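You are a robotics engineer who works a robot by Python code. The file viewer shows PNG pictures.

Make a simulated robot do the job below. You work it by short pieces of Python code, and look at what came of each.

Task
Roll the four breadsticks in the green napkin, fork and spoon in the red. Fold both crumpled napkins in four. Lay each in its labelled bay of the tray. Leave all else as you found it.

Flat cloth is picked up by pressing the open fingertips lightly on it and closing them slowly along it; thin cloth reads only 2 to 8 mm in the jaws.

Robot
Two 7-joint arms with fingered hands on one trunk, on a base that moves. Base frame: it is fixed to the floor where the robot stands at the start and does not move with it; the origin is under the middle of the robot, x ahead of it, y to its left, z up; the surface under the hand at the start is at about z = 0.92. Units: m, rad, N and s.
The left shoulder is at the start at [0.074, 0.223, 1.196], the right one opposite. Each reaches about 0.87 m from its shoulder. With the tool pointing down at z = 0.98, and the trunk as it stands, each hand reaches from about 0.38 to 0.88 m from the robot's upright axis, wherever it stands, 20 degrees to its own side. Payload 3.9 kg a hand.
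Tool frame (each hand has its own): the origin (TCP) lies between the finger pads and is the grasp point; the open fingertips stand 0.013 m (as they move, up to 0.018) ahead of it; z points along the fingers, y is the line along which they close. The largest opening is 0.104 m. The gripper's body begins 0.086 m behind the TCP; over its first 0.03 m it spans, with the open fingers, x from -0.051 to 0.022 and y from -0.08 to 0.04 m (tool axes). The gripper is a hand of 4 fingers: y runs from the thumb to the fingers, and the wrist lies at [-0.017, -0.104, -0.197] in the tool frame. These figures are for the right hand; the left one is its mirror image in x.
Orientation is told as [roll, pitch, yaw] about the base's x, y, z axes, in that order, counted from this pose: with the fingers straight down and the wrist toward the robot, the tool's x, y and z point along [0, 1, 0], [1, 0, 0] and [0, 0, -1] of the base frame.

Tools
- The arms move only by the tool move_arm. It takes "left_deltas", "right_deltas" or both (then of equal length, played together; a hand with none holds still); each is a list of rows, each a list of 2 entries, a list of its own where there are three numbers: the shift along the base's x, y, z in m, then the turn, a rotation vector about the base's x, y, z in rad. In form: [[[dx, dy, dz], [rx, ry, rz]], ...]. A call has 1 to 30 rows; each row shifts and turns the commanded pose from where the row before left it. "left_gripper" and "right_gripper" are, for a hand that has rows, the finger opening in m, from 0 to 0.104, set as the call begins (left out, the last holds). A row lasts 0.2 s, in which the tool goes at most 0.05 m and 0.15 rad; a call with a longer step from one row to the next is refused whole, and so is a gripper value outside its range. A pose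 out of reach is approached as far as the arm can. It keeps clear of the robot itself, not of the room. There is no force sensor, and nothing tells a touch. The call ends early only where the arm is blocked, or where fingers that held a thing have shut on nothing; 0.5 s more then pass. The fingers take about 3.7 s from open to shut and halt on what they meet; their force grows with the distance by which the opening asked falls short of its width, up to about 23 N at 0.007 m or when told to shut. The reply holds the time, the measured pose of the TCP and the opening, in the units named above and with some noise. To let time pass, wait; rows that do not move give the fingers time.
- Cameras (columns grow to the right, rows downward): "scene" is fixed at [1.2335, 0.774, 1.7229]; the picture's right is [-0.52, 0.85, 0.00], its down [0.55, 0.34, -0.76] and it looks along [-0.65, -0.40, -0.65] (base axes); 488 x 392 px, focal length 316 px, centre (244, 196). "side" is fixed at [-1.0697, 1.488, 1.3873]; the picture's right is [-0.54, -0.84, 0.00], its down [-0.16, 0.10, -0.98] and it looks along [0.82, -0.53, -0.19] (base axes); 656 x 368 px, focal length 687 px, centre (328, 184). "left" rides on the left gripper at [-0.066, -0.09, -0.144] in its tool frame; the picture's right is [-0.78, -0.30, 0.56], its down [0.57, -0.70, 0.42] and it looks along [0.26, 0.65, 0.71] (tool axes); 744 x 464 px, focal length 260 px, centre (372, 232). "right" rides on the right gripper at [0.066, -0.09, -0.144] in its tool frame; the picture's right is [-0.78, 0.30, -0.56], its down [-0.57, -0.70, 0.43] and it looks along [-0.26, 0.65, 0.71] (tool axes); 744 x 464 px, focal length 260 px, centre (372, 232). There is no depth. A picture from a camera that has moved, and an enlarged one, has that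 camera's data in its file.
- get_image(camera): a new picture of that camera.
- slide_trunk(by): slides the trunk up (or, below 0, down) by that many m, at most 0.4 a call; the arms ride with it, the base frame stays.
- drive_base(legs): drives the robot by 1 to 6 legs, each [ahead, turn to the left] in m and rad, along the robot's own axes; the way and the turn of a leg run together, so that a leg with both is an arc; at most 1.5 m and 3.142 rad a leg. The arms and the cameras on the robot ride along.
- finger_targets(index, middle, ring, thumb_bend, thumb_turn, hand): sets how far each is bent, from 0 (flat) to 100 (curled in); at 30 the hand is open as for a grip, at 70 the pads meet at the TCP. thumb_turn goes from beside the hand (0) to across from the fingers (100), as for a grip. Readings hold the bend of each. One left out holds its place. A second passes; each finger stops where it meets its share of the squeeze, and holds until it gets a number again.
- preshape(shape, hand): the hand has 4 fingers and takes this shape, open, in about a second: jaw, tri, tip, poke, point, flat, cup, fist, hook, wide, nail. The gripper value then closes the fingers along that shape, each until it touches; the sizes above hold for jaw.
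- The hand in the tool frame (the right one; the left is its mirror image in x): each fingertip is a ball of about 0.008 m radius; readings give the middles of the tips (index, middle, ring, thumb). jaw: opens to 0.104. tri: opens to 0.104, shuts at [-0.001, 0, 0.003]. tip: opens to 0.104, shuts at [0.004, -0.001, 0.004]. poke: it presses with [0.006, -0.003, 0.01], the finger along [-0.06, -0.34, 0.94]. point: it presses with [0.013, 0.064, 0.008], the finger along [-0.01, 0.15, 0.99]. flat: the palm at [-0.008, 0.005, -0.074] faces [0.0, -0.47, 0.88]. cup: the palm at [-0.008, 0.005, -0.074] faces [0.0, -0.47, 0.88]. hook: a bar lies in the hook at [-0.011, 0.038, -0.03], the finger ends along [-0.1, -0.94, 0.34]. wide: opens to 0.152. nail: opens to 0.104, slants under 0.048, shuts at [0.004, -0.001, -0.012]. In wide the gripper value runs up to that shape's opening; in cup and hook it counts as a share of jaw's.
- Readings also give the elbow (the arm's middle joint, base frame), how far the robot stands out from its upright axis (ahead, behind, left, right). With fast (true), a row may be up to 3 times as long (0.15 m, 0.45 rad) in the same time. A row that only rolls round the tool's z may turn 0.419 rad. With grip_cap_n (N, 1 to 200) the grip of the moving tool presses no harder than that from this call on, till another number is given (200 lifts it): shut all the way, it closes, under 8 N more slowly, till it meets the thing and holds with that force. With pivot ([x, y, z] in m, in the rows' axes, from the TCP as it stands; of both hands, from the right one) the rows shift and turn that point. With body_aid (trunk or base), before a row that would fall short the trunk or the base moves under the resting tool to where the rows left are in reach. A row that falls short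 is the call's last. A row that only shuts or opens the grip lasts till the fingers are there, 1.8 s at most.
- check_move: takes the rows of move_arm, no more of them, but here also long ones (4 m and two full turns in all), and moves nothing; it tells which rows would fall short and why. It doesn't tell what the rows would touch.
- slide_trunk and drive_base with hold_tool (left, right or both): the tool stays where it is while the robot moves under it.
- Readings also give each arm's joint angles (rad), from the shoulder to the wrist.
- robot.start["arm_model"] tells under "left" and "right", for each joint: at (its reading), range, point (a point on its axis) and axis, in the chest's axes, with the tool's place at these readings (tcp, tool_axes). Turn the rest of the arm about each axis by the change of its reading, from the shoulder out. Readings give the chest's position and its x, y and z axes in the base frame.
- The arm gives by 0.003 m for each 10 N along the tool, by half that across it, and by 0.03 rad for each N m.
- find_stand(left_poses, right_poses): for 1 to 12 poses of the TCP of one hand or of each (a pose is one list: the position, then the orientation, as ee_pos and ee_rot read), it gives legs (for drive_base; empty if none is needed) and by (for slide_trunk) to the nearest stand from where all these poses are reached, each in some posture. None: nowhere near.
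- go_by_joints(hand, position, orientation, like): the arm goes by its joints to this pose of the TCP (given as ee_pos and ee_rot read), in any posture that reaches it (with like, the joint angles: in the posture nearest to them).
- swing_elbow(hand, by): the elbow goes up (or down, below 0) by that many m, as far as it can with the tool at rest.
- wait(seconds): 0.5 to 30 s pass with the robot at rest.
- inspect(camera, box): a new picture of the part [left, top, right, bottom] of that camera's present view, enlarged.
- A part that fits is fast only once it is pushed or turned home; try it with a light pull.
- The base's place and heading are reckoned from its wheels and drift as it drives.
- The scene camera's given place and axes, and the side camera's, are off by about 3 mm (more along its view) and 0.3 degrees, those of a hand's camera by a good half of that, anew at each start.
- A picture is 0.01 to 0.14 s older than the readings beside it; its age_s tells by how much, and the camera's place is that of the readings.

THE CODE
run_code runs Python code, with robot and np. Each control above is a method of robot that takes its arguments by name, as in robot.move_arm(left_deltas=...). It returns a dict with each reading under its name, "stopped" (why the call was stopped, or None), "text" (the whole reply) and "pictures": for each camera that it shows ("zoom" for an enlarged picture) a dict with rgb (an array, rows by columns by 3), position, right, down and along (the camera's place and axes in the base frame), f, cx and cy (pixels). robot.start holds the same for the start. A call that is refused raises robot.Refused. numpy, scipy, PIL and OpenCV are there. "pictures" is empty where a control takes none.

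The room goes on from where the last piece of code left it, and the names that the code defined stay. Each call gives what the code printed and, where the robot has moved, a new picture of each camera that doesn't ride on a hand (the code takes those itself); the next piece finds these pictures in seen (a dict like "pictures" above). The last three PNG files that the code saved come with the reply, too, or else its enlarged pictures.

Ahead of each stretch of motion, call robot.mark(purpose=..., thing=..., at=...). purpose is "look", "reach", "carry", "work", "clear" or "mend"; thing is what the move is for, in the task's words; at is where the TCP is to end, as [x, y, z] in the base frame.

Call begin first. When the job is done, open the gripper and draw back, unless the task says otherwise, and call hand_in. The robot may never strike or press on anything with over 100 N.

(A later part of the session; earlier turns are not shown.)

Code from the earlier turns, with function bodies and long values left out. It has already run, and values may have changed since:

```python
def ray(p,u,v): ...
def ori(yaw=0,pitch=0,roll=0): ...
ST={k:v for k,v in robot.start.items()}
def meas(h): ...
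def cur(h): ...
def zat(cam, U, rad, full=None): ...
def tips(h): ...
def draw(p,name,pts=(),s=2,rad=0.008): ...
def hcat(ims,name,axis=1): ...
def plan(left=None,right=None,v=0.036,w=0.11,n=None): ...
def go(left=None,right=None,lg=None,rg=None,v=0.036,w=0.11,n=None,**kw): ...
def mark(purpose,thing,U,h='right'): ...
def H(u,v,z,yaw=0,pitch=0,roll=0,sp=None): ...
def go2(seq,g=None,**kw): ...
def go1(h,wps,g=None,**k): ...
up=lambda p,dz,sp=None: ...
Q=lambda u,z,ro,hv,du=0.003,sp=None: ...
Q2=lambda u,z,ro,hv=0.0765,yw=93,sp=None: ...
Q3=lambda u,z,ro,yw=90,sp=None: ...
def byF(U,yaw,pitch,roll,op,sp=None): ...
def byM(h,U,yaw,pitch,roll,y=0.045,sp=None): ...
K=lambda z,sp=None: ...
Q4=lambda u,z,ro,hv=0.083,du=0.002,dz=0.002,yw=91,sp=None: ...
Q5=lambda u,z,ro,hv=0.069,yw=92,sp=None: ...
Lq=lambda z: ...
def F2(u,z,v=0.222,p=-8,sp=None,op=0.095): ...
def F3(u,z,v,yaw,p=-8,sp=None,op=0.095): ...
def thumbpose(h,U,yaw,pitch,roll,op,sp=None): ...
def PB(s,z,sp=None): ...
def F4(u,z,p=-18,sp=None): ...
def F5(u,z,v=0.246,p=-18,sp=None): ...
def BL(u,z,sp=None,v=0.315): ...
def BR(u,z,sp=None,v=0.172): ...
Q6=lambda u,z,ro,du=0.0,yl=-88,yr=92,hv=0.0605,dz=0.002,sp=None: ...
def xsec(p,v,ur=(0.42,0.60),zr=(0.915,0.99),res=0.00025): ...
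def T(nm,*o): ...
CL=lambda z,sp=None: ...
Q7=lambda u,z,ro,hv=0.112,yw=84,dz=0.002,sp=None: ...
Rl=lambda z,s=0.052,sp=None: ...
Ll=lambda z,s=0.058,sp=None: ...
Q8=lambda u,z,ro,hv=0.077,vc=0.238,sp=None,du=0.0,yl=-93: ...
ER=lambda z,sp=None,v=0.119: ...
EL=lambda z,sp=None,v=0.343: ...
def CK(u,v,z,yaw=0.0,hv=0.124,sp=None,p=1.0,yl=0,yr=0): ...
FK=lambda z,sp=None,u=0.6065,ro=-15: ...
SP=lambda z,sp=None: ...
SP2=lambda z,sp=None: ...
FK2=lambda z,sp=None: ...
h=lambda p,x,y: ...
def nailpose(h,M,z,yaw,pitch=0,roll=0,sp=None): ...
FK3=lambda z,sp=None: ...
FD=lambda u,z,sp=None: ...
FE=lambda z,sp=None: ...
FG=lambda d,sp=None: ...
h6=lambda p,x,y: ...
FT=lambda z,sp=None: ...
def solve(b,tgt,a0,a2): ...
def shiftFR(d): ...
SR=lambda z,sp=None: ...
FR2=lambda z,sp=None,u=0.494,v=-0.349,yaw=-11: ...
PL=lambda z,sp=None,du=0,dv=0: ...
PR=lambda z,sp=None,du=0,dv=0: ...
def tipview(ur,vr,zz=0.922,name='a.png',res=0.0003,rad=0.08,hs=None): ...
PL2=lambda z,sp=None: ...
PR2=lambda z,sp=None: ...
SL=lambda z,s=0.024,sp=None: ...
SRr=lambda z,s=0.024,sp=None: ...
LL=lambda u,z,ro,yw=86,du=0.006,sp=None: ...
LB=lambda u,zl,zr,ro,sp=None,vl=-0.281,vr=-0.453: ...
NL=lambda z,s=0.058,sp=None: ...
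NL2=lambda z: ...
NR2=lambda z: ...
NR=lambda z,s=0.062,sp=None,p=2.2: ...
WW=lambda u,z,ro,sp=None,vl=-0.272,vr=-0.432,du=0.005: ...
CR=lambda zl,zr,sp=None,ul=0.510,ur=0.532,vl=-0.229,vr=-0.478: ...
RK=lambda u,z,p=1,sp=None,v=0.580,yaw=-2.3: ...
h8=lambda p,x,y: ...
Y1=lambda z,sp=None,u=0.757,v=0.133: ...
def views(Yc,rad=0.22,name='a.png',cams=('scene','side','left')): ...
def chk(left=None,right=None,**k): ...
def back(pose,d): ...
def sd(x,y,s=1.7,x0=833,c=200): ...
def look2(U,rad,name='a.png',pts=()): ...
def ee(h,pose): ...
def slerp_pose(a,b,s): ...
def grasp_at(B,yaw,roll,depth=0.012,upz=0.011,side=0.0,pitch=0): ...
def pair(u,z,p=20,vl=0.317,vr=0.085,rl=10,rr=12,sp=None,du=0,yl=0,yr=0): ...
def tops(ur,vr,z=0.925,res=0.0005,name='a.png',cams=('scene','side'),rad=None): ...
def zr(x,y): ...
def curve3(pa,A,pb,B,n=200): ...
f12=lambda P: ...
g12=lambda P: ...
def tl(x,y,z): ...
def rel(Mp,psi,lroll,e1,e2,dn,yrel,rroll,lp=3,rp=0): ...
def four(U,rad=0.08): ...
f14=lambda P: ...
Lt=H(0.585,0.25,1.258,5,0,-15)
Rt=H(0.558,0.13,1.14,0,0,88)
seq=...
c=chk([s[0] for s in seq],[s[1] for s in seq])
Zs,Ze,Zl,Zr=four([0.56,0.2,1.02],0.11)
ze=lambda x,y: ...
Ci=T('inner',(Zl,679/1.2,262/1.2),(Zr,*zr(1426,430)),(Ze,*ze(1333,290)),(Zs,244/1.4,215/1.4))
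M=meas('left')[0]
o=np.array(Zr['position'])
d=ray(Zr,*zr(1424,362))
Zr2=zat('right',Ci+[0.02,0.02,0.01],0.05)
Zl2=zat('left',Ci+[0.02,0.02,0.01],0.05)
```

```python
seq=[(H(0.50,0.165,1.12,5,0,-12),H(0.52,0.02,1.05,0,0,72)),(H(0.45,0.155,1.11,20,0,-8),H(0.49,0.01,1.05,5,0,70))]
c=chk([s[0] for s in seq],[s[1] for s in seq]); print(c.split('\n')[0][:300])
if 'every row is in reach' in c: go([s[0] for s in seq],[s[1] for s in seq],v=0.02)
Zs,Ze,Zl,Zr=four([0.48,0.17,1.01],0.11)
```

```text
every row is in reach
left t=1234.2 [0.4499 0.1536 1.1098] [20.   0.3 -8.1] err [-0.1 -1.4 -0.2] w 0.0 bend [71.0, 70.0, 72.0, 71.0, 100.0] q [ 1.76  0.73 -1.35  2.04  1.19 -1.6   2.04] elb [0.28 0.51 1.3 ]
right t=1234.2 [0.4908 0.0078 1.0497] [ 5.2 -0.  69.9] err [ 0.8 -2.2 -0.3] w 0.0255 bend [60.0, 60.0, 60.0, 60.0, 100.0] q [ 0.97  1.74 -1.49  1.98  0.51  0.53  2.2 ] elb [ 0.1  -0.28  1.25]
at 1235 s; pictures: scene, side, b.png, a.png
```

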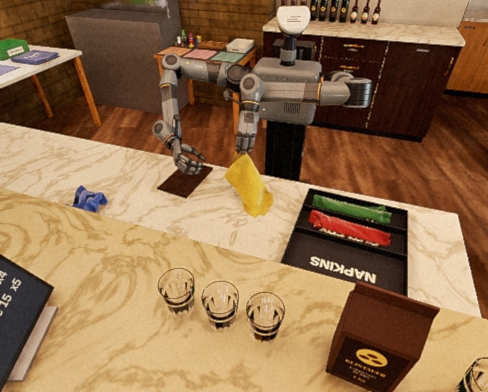

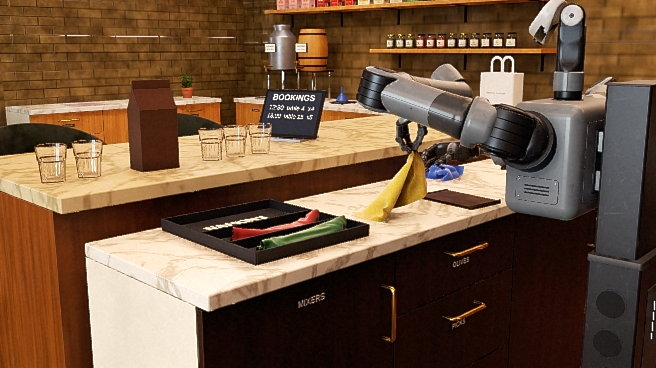

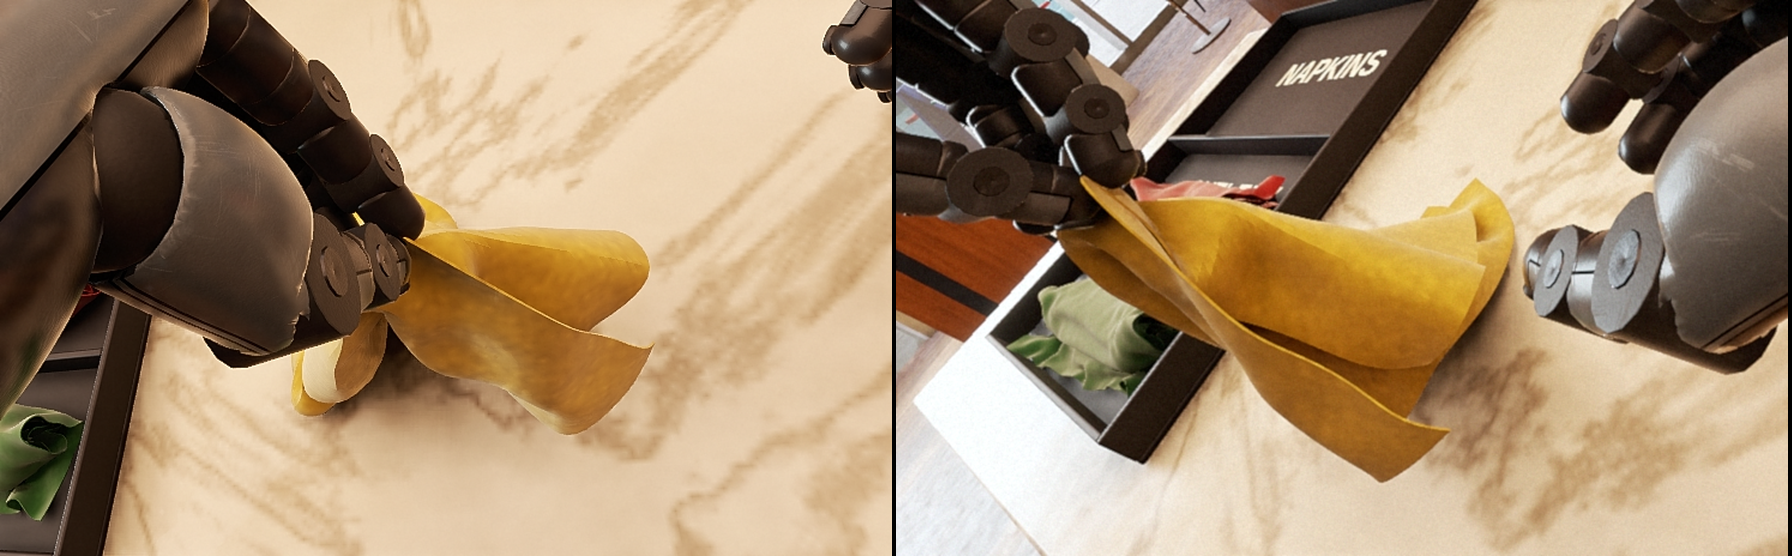

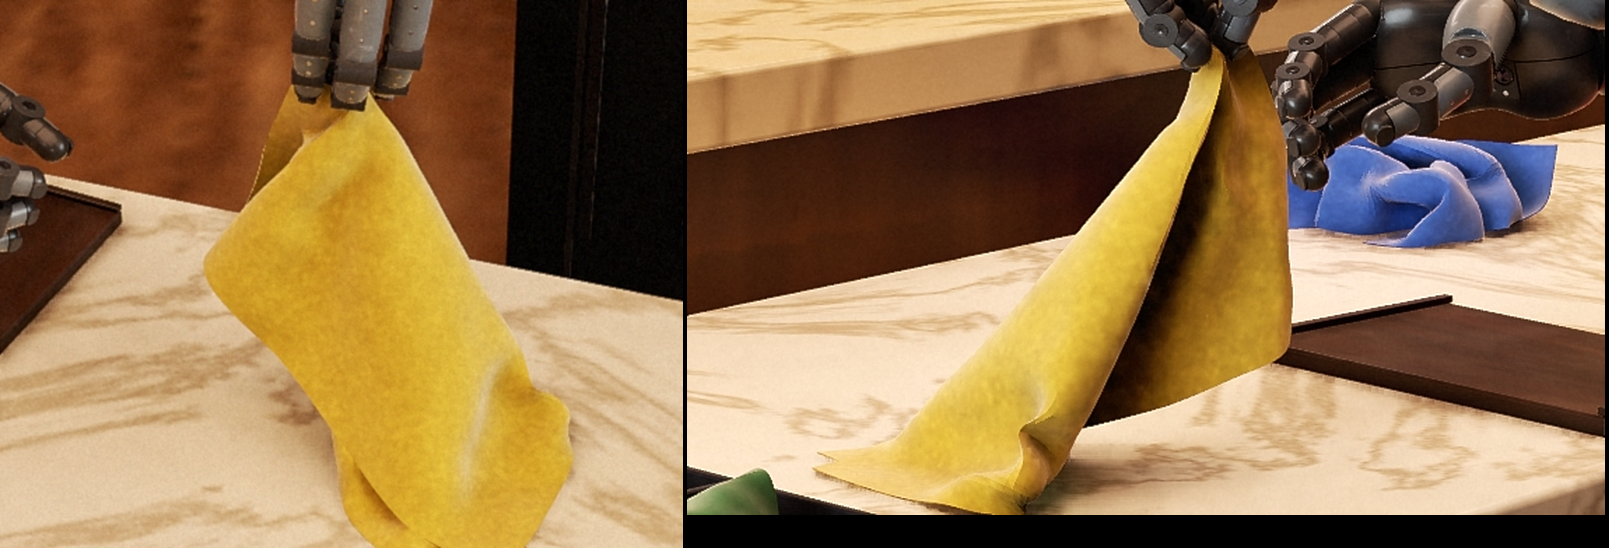

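```python
for Lt in [H(0.54,0.27,1.40,22,25,-18),H(0.52,0.27,1.40,22,30,-18),H(0.52,0.27,1.38,20,35,-18)]:
    seq=[(H(0.49,0.22,1.25,20,12,-12),H(0.51,0.06,1.07,2,0,85)),(Lt,H(0.54,0.15,1.09,0,0,100))]
    c=chk([s[0] for s in seq],[s[1] for s in seq]); print(c.split('\n')[0][:300])
    if 'every row is in reach' in c:
        mark('reach','yellow napkin other end',(0.55,0.29,1.125),'right')
        go([s[0] for s in seq],[s[1] for s in seq],rg=0.04,v=0.03); break
V=look2([0.54,0.26,1.23],0.19)
Zl=zat('left',[0.54,0.27,1.2],0.1); Zr=zat('right',[0.54,0.27,1.17],0.11)
hcat([draw(Zl,None,[],1.2),draw(Zr,None,[],1.2)],'b.png')
```

```text
every row is in reach
left t=1238.8 [0.5408 0.2692 1.399 ] [ 22.1  24.9 -18.3] err [ 0.8 -0.8 -1. ] w 0.0 bend [71.0, 70.0, 72.0, 71.0, 100.0] q [ 1.99  1.02 -1.19  1.79  1.09 -1.5   1.59] elb [0.21 0.57 1.37]
right t=1238.8 [0.5409 0.1478 1.0899] [ 0.1 -0.2 99.7] err [ 0.9 -2.2 -0.1] w 0.039 bend [54.0, 55.0, 54.0, 56.0, 100.0] q [ 0.81  1.29 -1.16  2.02  1.41  0.43  1.56] elb [ 0.18 -0.25  1.16]
at 1240 s; pictures: scene, side, a.png, b.png
```

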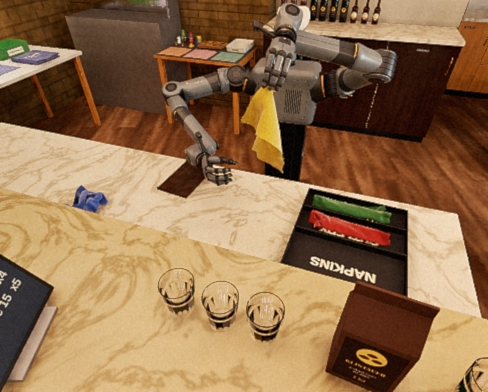

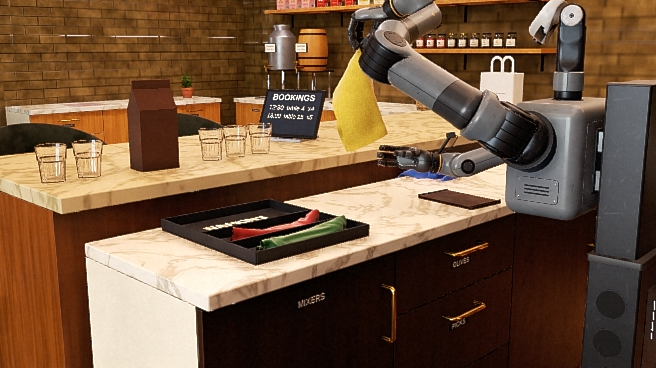

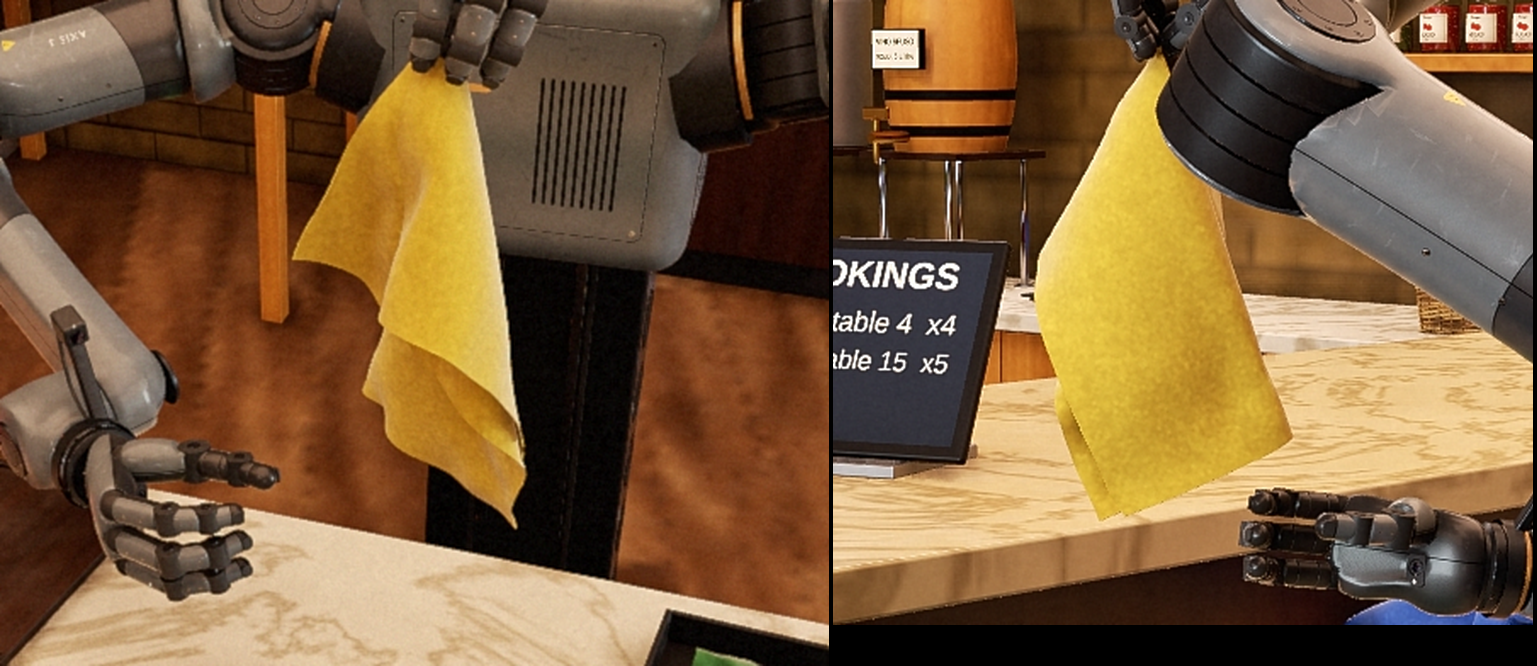

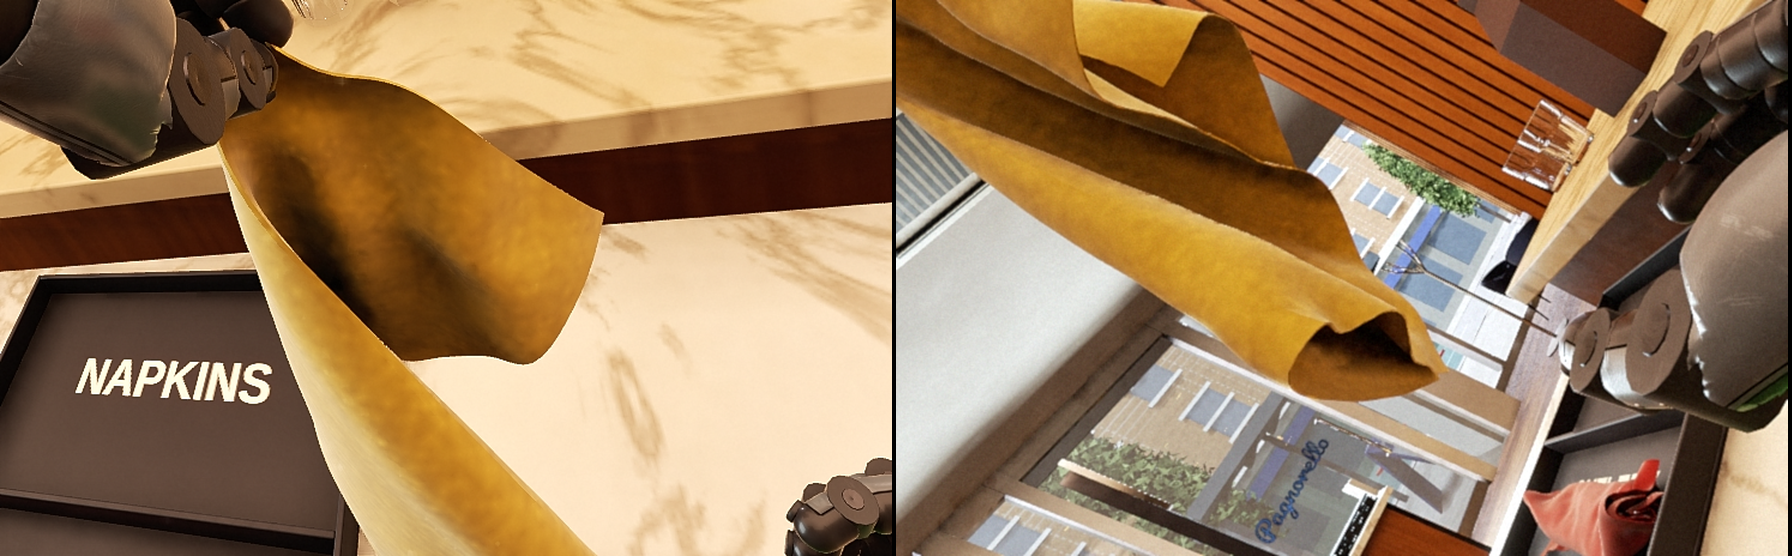

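```python
Zs,Ze,Zl,Zr=four([0.55,0.29,1.14],0.06)
```

```text
at 1243 s; pictures: b.png, a.png
```

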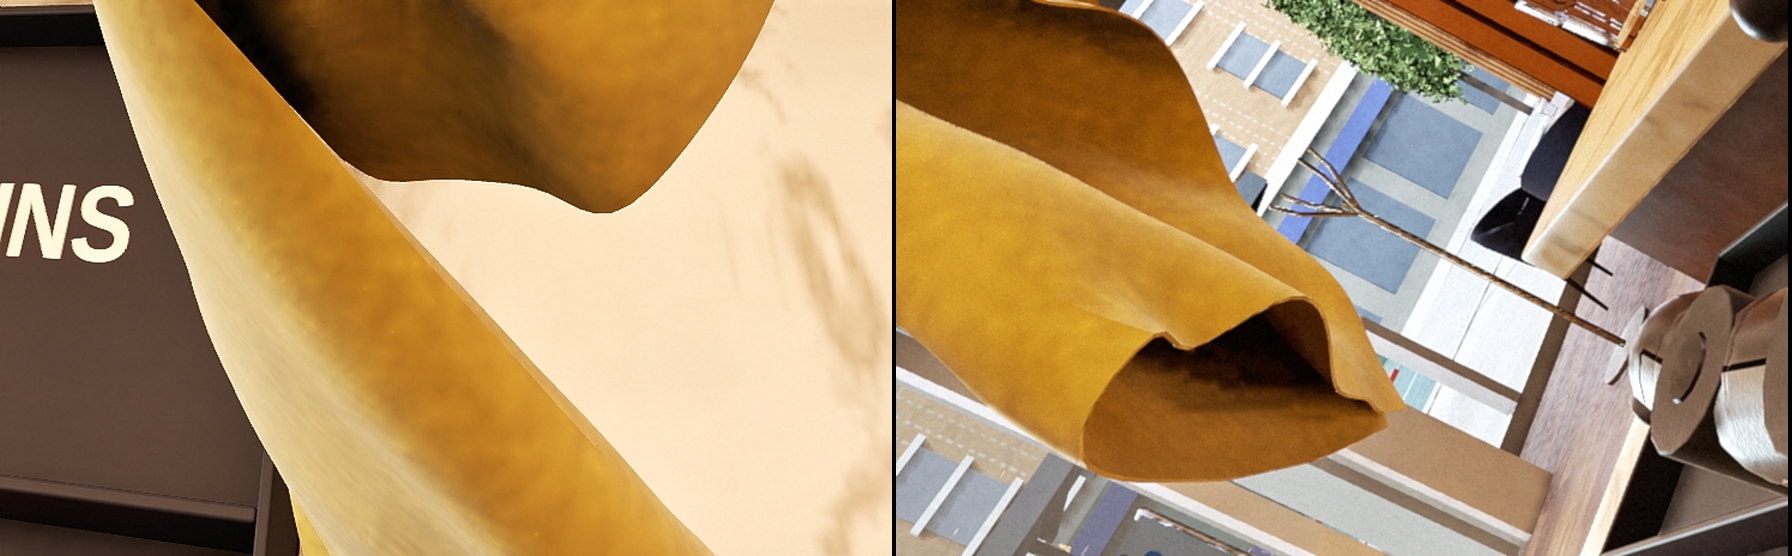

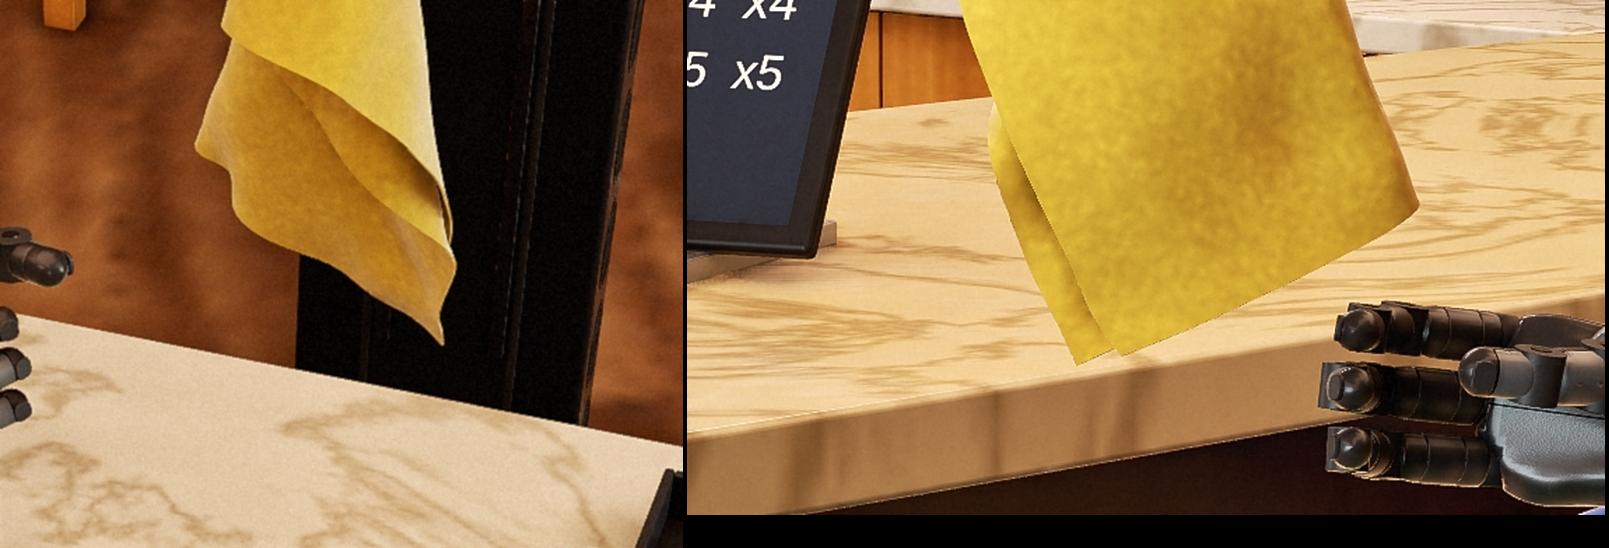

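```python
Fi=T('inner',(Zr,*zr(1404,410)),(Ze,*ze(1077,365)),(Zs,444/1.4,346/1.4))
Fo=T('outer',(Zr,*zr(1388,426)),(Ze,*ze(1121,356)))
N_=T('N',(Zr,*zr(1110,380)),(Ze,*ze(1419,205)))
e=curve3(Ze,[ze(*q) for q in [(1170,334),(1230,303),(1300,268)]],Zr,g12([(1388,426),(1330,455),(1250,478),(1150,482),(1100,470),(1083,440)]))
print(np.round(e,4))
e=curve3(Ze,[ze(*q) for q in [(1060,330),(1040,280),(1015,225)]],Zr,g12([(1404,410),(1375,350),(1335,285),(1270,230),(1230,190)]))
print(np.round(e,4))
```

```text
inner [0.5426 0.3311 1.1105] [2.  1.8 0.3]
outer [0.5346 0.3185 1.113 ] [1.8 1.8]
N [0.4972 0.2127 1.1569] [1.9 1.9]
[[0.5284 0.3012 1.1174 0.    ]
 [0.5145 0.2875 1.1276 0.    ]
 [0.5024 0.2668 1.1384 0.    ]]
[[0.5486 0.3323 1.1198 0.    ]
 [0.5584 0.3317 1.1353 0.0001]
 [0.566  0.3356 1.153  0.    ]]
at 1243 s; pictures: none, as the robot has not moved
```

```python
P0=np.array([0.5336,0.311,1.1295]); Lc=cur('left')
def bypad(P,yaw,pitch,roll): 
    Rm=ori(yaw,pitch,roll); return (tuple(np.array(P)-Rm[:,2]*0.0035),Rm)
for dL,yaw,roll in [((0,0,0),-25,105),((0,0,0),-15,105),((0.03,-0.07,0.01),-28,105),((0.04,-0.09,0.01),-30,108)]:
    G=bypad(P0+dL,yaw,0,roll); Lt=(tuple(Lc[0]+dL),Lc[1])
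    print(dL,yaw,roll,chk([Lt,Lt],[up(back(G,0.05),-0.012),G]).split('\n')[0][:200])
```

```text
(0, 0, 0) -25 105 every row is in reach
(0, 0, 0) -15 105 every row is in reach
(0.03, -0.07, 0.01) -28 105 every row is in reach
(0.04, -0.09, 0.01) -30 108 every row is in reach
at 1243 s; pictures: scene, side
```

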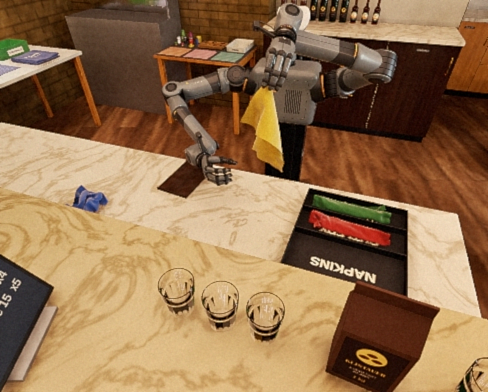

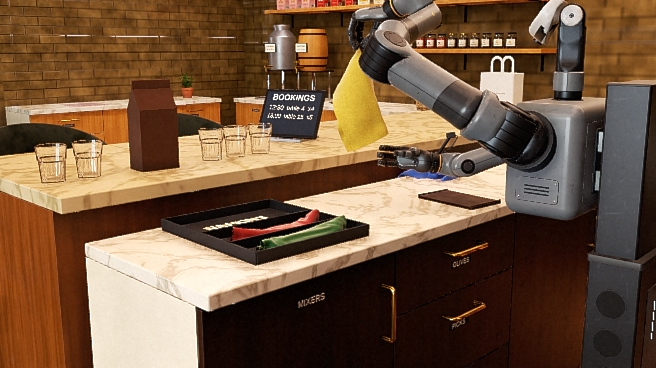

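```python
G=bypad(P0+[0,0.001,0],-27,0,110)
W=[up(back(G,0.075),-0.015),up(back(G,0.025),-0.01),G]
c=chk(None,W); print(c.split('\n')[0][:200])
mark('reach','yellow napkin free corners',G[0],'right')
if 'every row is in reach' in c: go(None,W,rg=0.036,v=0.025)
tp=tips('right'); Pc=(tp[0]+tp[1])/4+tp[3]/2
Ze=zat('side',Pc,0.05); Zr=zat('right',Pc,0.04); Zs=zat('scene',Pc,0.06)
hcat([draw(Zs,None,[Pc],1.4,0.003),draw(Ze,None,[Pc],1.4,0.003)],'a.png'); draw(Zr,'b.png',[Pc],1.2,0.003);
```

```text
every row is in reach
right t=1244.9 [0.5326 0.3076 1.1285] [-26.7   0.3 110. ] err [ 0.5 -1.5  0.2] w 0.0367 bend [56.0, 56.0, 56.0, 55.0, 100.0] q [ 0.92  0.74 -1.07  2.04  2.47  0.98  0.27] elb [ 0.26 -0.14  1.09]
at 1245 s; pictures: scene, side, a.png, b.png
```

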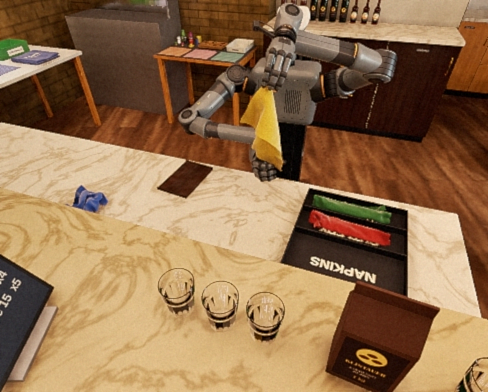

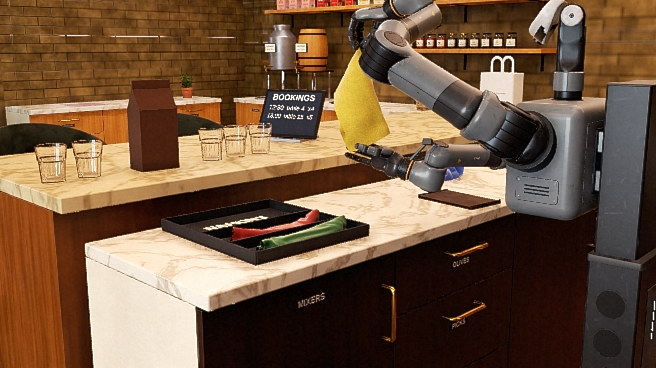

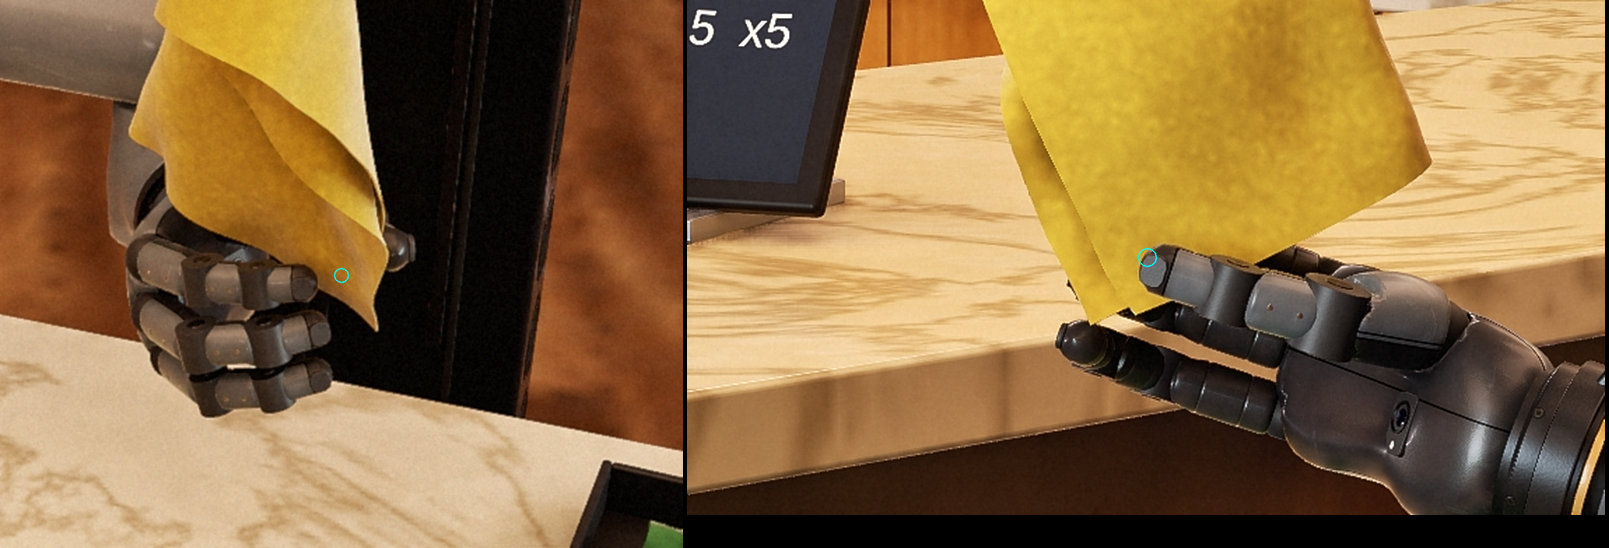

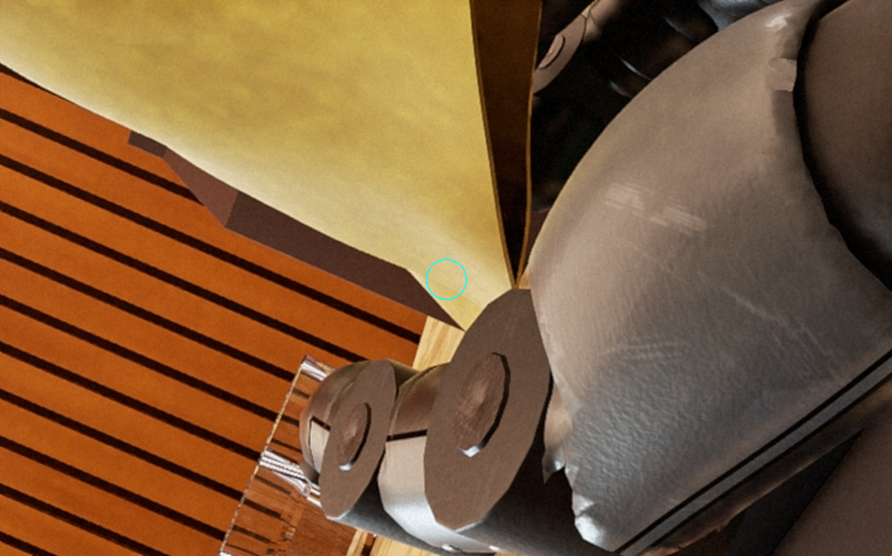

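```python
go1('right',[cur('right')],0.0,n=1,grip_cap_n=20)
if ST['right_grip_width']>0.004: go(None,None,rg=0.0,n=1)
seq=[(H(0.55,0.33,1.345,15,20,-28),H(0.545,0.225,1.14,-20,3,85)),(H(0.56,0.37,1.25,8,14,-45),H(0.555,0.15,1.20,-10,7,45)),(H(0.565,0.35,1.14,4,8,-60),H(0.56,0.14,1.25,-3,10,12)),(H(0.565,0.29,1.075,0,5,-68),H(0.56,0.16,1.27,0,10,-8))]
ps=plan([s[0] for s in seq],[s[1] for s in seq])
print([round(float(np.linalg.norm(np.array(a[0])-b[0])),3) for a,b in zip(ps['left'],ps['right'])])
c=chk([s[0] for s in seq],[s[1] for s in seq]); print(c.split('\n')[0][:300])
Ze=zat('side',Pc,0.05); Zr=zat('right',Pc,0.04)
hcat([draw(Ze,None,[],1.2),draw(Zr,None,[],1.0)],'a.png')
```

```text
right t=1248.9 [0.5324 0.3071 1.1288] [-26.7   0.3 110. ] err [ 0.3 -2.   0.5] w 0.0 bend [70.0, 71.0, 72.0, 70.0, 100.0] q [ 0.92  0.74 -1.07  2.04  2.47  0.98  0.27] elb [ 0.26 -0.14  1.09]
[0.263, 0.248, 0.237, 0.231, 0.227, 0.224, 0.224, 0.225, 0.226, 0.227, 0.225, 0.223, 0.223, 0.226, 0.231, 0.238, 0.237, 0.234, 0.234]
right hand would fall short: row 8, 9, 10, 11, 12, 13, 14, 15, 16, 17, 18, 19 (row 8: joint 3, 5 at its end (1 is at the shoulder); short by 0.005 m and 0.035 rad; another posture of the arm reaches the last pose; with body_aid the robot looks for a place from which the rows are in reach)
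at 1249 s; pictures: scene, side, a.png
```

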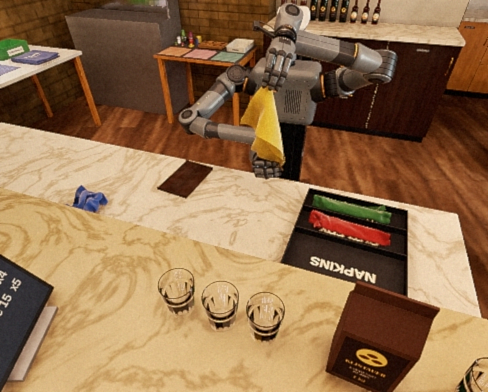

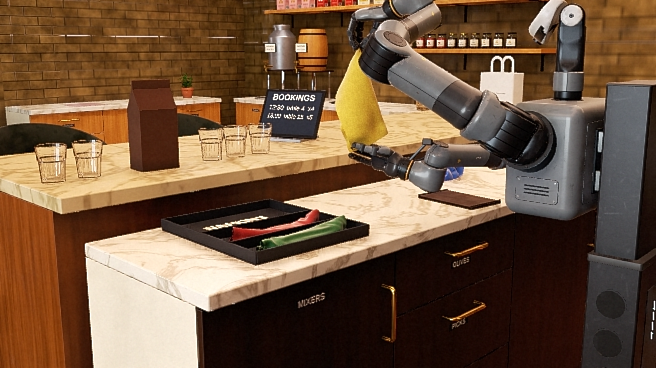

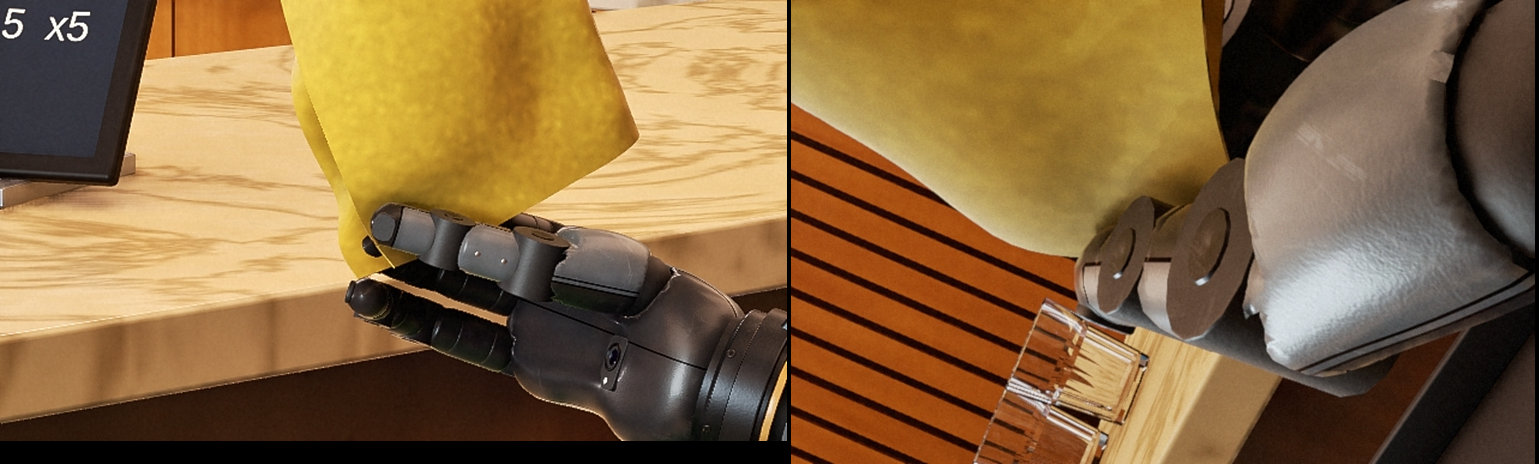

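```python
def mk(y1,r1,y2,r2,p2):
    return [(H(0.55,0.33,1.335,15,20,-28),H(0.55,0.20,1.135,y1,0,r1)),(H(0.56,0.35,1.26,8,14,-45),H(0.555,0.14,1.165,y2,p2,r2)),(H(0.565,0.35,1.15,4,8,-60),H(0.56,0.135,1.235,-3,10,25)),(H(0.565,0.29,1.075,0,5,-68),H(0.56,0.16,1.27,0,10,-8))]
good=[]
for y1,r1 in [(-5,100),(-15,100),(5,100),(-5,90)]:
    for y2,r2,p2 in [(0,85,0),(-10,80,0),(0,70,0),(10,75,0),(-15,65,5),(0,55,5)]:
        seq=mk(y1,r1,y2,r2,p2); c=chk([s[0] for s in seq],[s[1] for s in seq]).split('\n')[0]
        print(y1,r1,y2,r2,p2,c[:20] if 'every' in c else c[c.find('('):][:70])
        if 'every' in c: good.append((y1,r1,y2,r2,p2))
```

```text
-5 100 0 85 0 every row is in reac
-5 100 -10 80 0 (row 12: joint 3, 5 at its end (1 is at the shoulder); short by 0.004 
-5 100 0 70 0 every row is in reac
-5 100 10 75 0 every row is in reac
-5 100 -15 65 5 (row 11: joint 3, 5 at its end (1 is at the shoulder); short by 0.005 
-5 100 0 55 5 (row 14: joint 3, 5 at its end (1 is at the shoulder); short by 0.008 
-15 100 0 85 0 every row is in reac
-15 100 -10 80 0 (row 12: joint 3, 5 at its end (1 is at the shoulder); short by 0.008 
-15 100 0 70 0 every row is in reac
-15 100 10 75 0 every row is in reac
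-15 100 -15 65 5 (row 10: joint 3, 5 at its end (1 is at the shoulder); short by 0.005 
-15 100 0 55 5 (row 13: joint 3 at its end (1 is at the shoulder); short by 0.007 m a
5 100 0 85 0 every row is in reac
5 100 -10 80 0 every row is in reac
5 100 0 70 0 every row is in reac
5 100 10 75 0 every row is in reac
5 100 -15 65 5 every row is in reac
5 100 0 55 5 every row is in reac
-5 90 0 85 0 every row is in reac
-5 90 -10 80 0 (row 14: joint 3, 5 at its end (1 is at the shoulder); short by 0.008 
-5 90 0 70 0 every row is in reac
-5 90 10 75 0 every row is in reac
-5 90 -15 65 5 (row 10: joint 3, 5 at its end (1 is at the shoulder); short by 0.003 
-5 90 0 55 5 (row 13: joint 3 at its end (1 is at the shoulder); short by 0.008 m a
at 1254 s; pictures: scene, side
```

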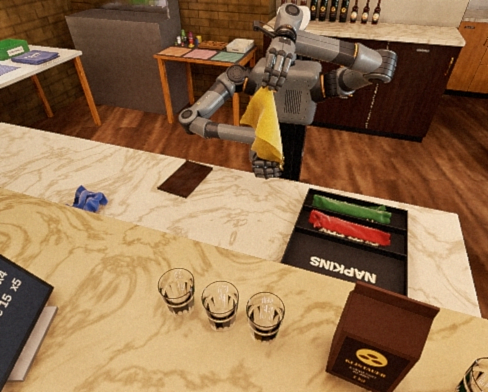

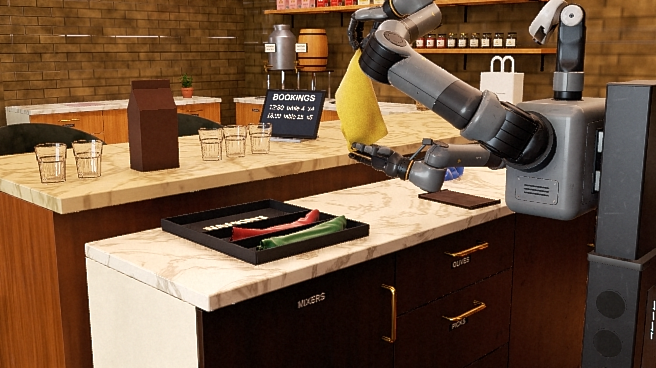

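```python
seq=mk(3,98,2,72,0)
ps=plan([s[0] for s in seq],[s[1] for s in seq])
print([round(float(np.linalg.norm(np.array(a[0])-b[0])),3) for a,b in zip(ps['left'],ps['right'])])
mark('work','yellow napkin',(0.56,0.16,1.27),'right')
go2(seq)
V=look2([0.56,0.2,1.13],0.17)
Zl=zat('left',[0.56,0.2,1.12],0.12); Zr=zat('right',[0.56,0.2,1.17],0.11)
hcat([draw(Zl,None,[],1.2),draw(Zr,None,[],1.2)],'b.png')
```

```text
[0.266, 0.254, 0.245, 0.24, 0.239, 0.237, 0.236, 0.236, 0.234, 0.227, 0.221, 0.216, 0.214, 0.214, 0.216, 0.221, 0.227, 0.233, 0.235, 0.233, 0.232, 0.233, 0.234]
left t=1259.1 [0.5659 0.2893 1.0734] [  0.4   5.1 -68. ] err [ 0.9 -0.7 -1.6] w 0.0 bend [71.0, 70.0, 72.0, 71.0, 100.0] q [ 1.06  1.25 -1.15  1.91  1.7  -0.11  1.04] elb [0.17 0.67 1.19]
right t=1259.1 [0.561  0.1591 1.2704] [ 0.2  9.7 -8.2] err [ 1.  -0.9  0.4] w 0.0 bend [69.0, 71.0, 72.0, 70.0, 100.0] q [ 1.79  0.96 -1.16  1.78  1.16 -1.63  1.16] elb [ 0.27 -0.12  1.33]
at 1260 s; pictures: scene, side, a.png, b.png
```

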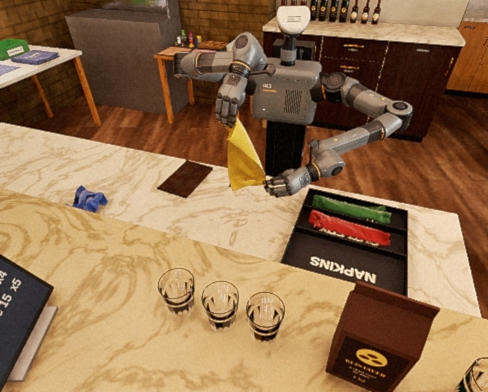

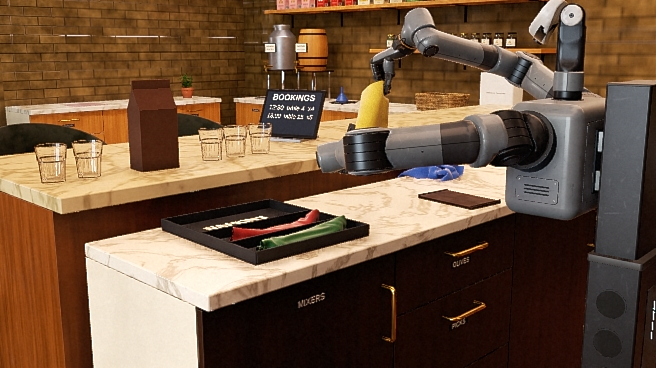

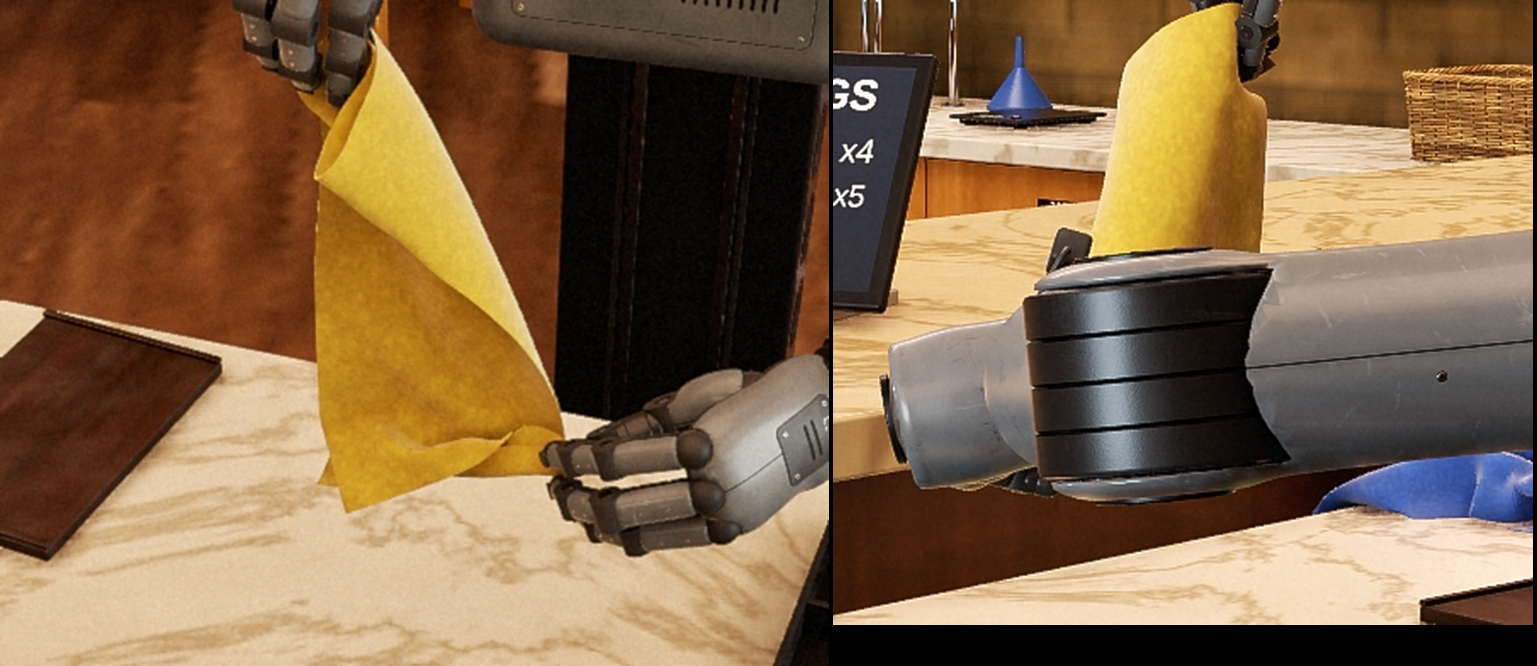

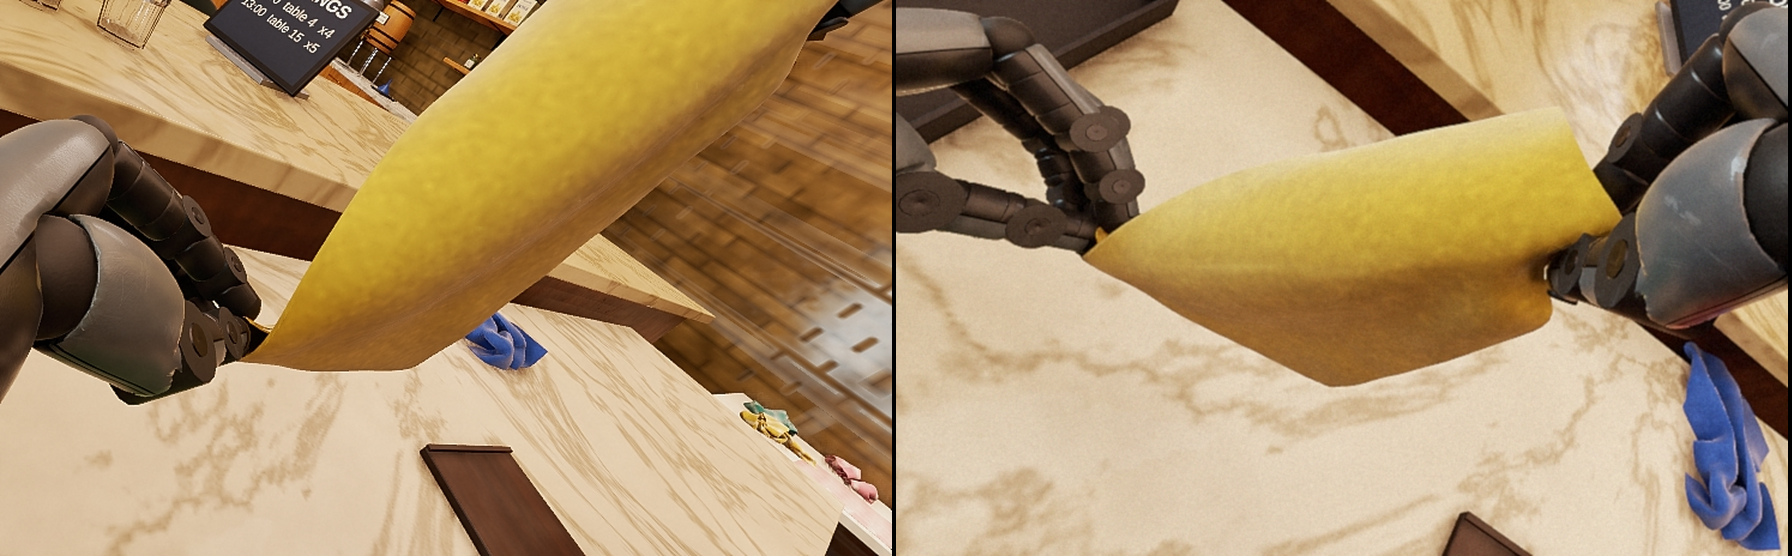

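```python
mark('reach','yellow napkin fold end',(0.55,0.24,1.16),'left')
go([H(0.565,0.295,1.075,0,5,-68)],None,lg=0.03,n=4)
for Rt in [H(0.53,0.18,1.28,95,25,-30),H(0.52,0.18,1.28,90,30,-30),H(0.52,0.18,1.28,80,30,-30)]:
    seq=[(H(0.565,0.33,1.10,0,3,-75),slerp_pose(cur('right'),Rt,0.5)),(H(0.56,0.34,1.15,-5,0,-85),Rt)]
    c=chk([s[0] for s in seq],[s[1] for s in seq]); print(c.split('\n')[0][:300])
    if 'every row is in reach' in c: go([s[0] for s in seq],[s[1] for s in seq],lg=0.05,w=0.1); break
V=look2([0.54,0.2,1.13],0.17)
Zl=zat('left',[0.54,0.2,1.17],0.11); Zr=zat('right',[0.54,0.2,1.17],0.11)
hcat([draw(Zl,None,[],1.2),draw(Zr,None,[],1.2)],'b.png')
```

```text
left t=1261.4 [0.5663 0.2952 1.0732] [  0.4   5.1 -68. ] err [ 1.3  0.2 -1.8] w 0.03 bend [59.0, 58.0, 59.0, 60.0, 100.0] q [ 1.01  1.24 -1.08  1.9   1.77 -0.15  0.96] elb [0.17 0.68 1.18]
every row is in reach
left t=1265.6 [0.5609 0.3398 1.1485] [ -5.   -0.  -84.8] err [ 0.9 -0.2 -1.5] w 0.049 bend [51.0, 51.0, 50.0, 51.0, 100.0] q [ 0.72  1.11 -0.49  1.72  2.31 -0.58  0.56] elb [0.15 0.67 1.13]
right t=1265.6 [0.5311 0.1781 1.2797] [ 94.9  25.  -29.9] err [ 1.1 -1.9 -0.3] w 0.0 bend [70.0, 71.0, 72.0, 70.0, 100.0] q [ 1.34  1.24 -0.7   1.86  2.06 -0.85 -0.72] elb [ 0.23 -0.21  1.26]
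at 1266 s; pictures: scene, side, a.png, b.png
```

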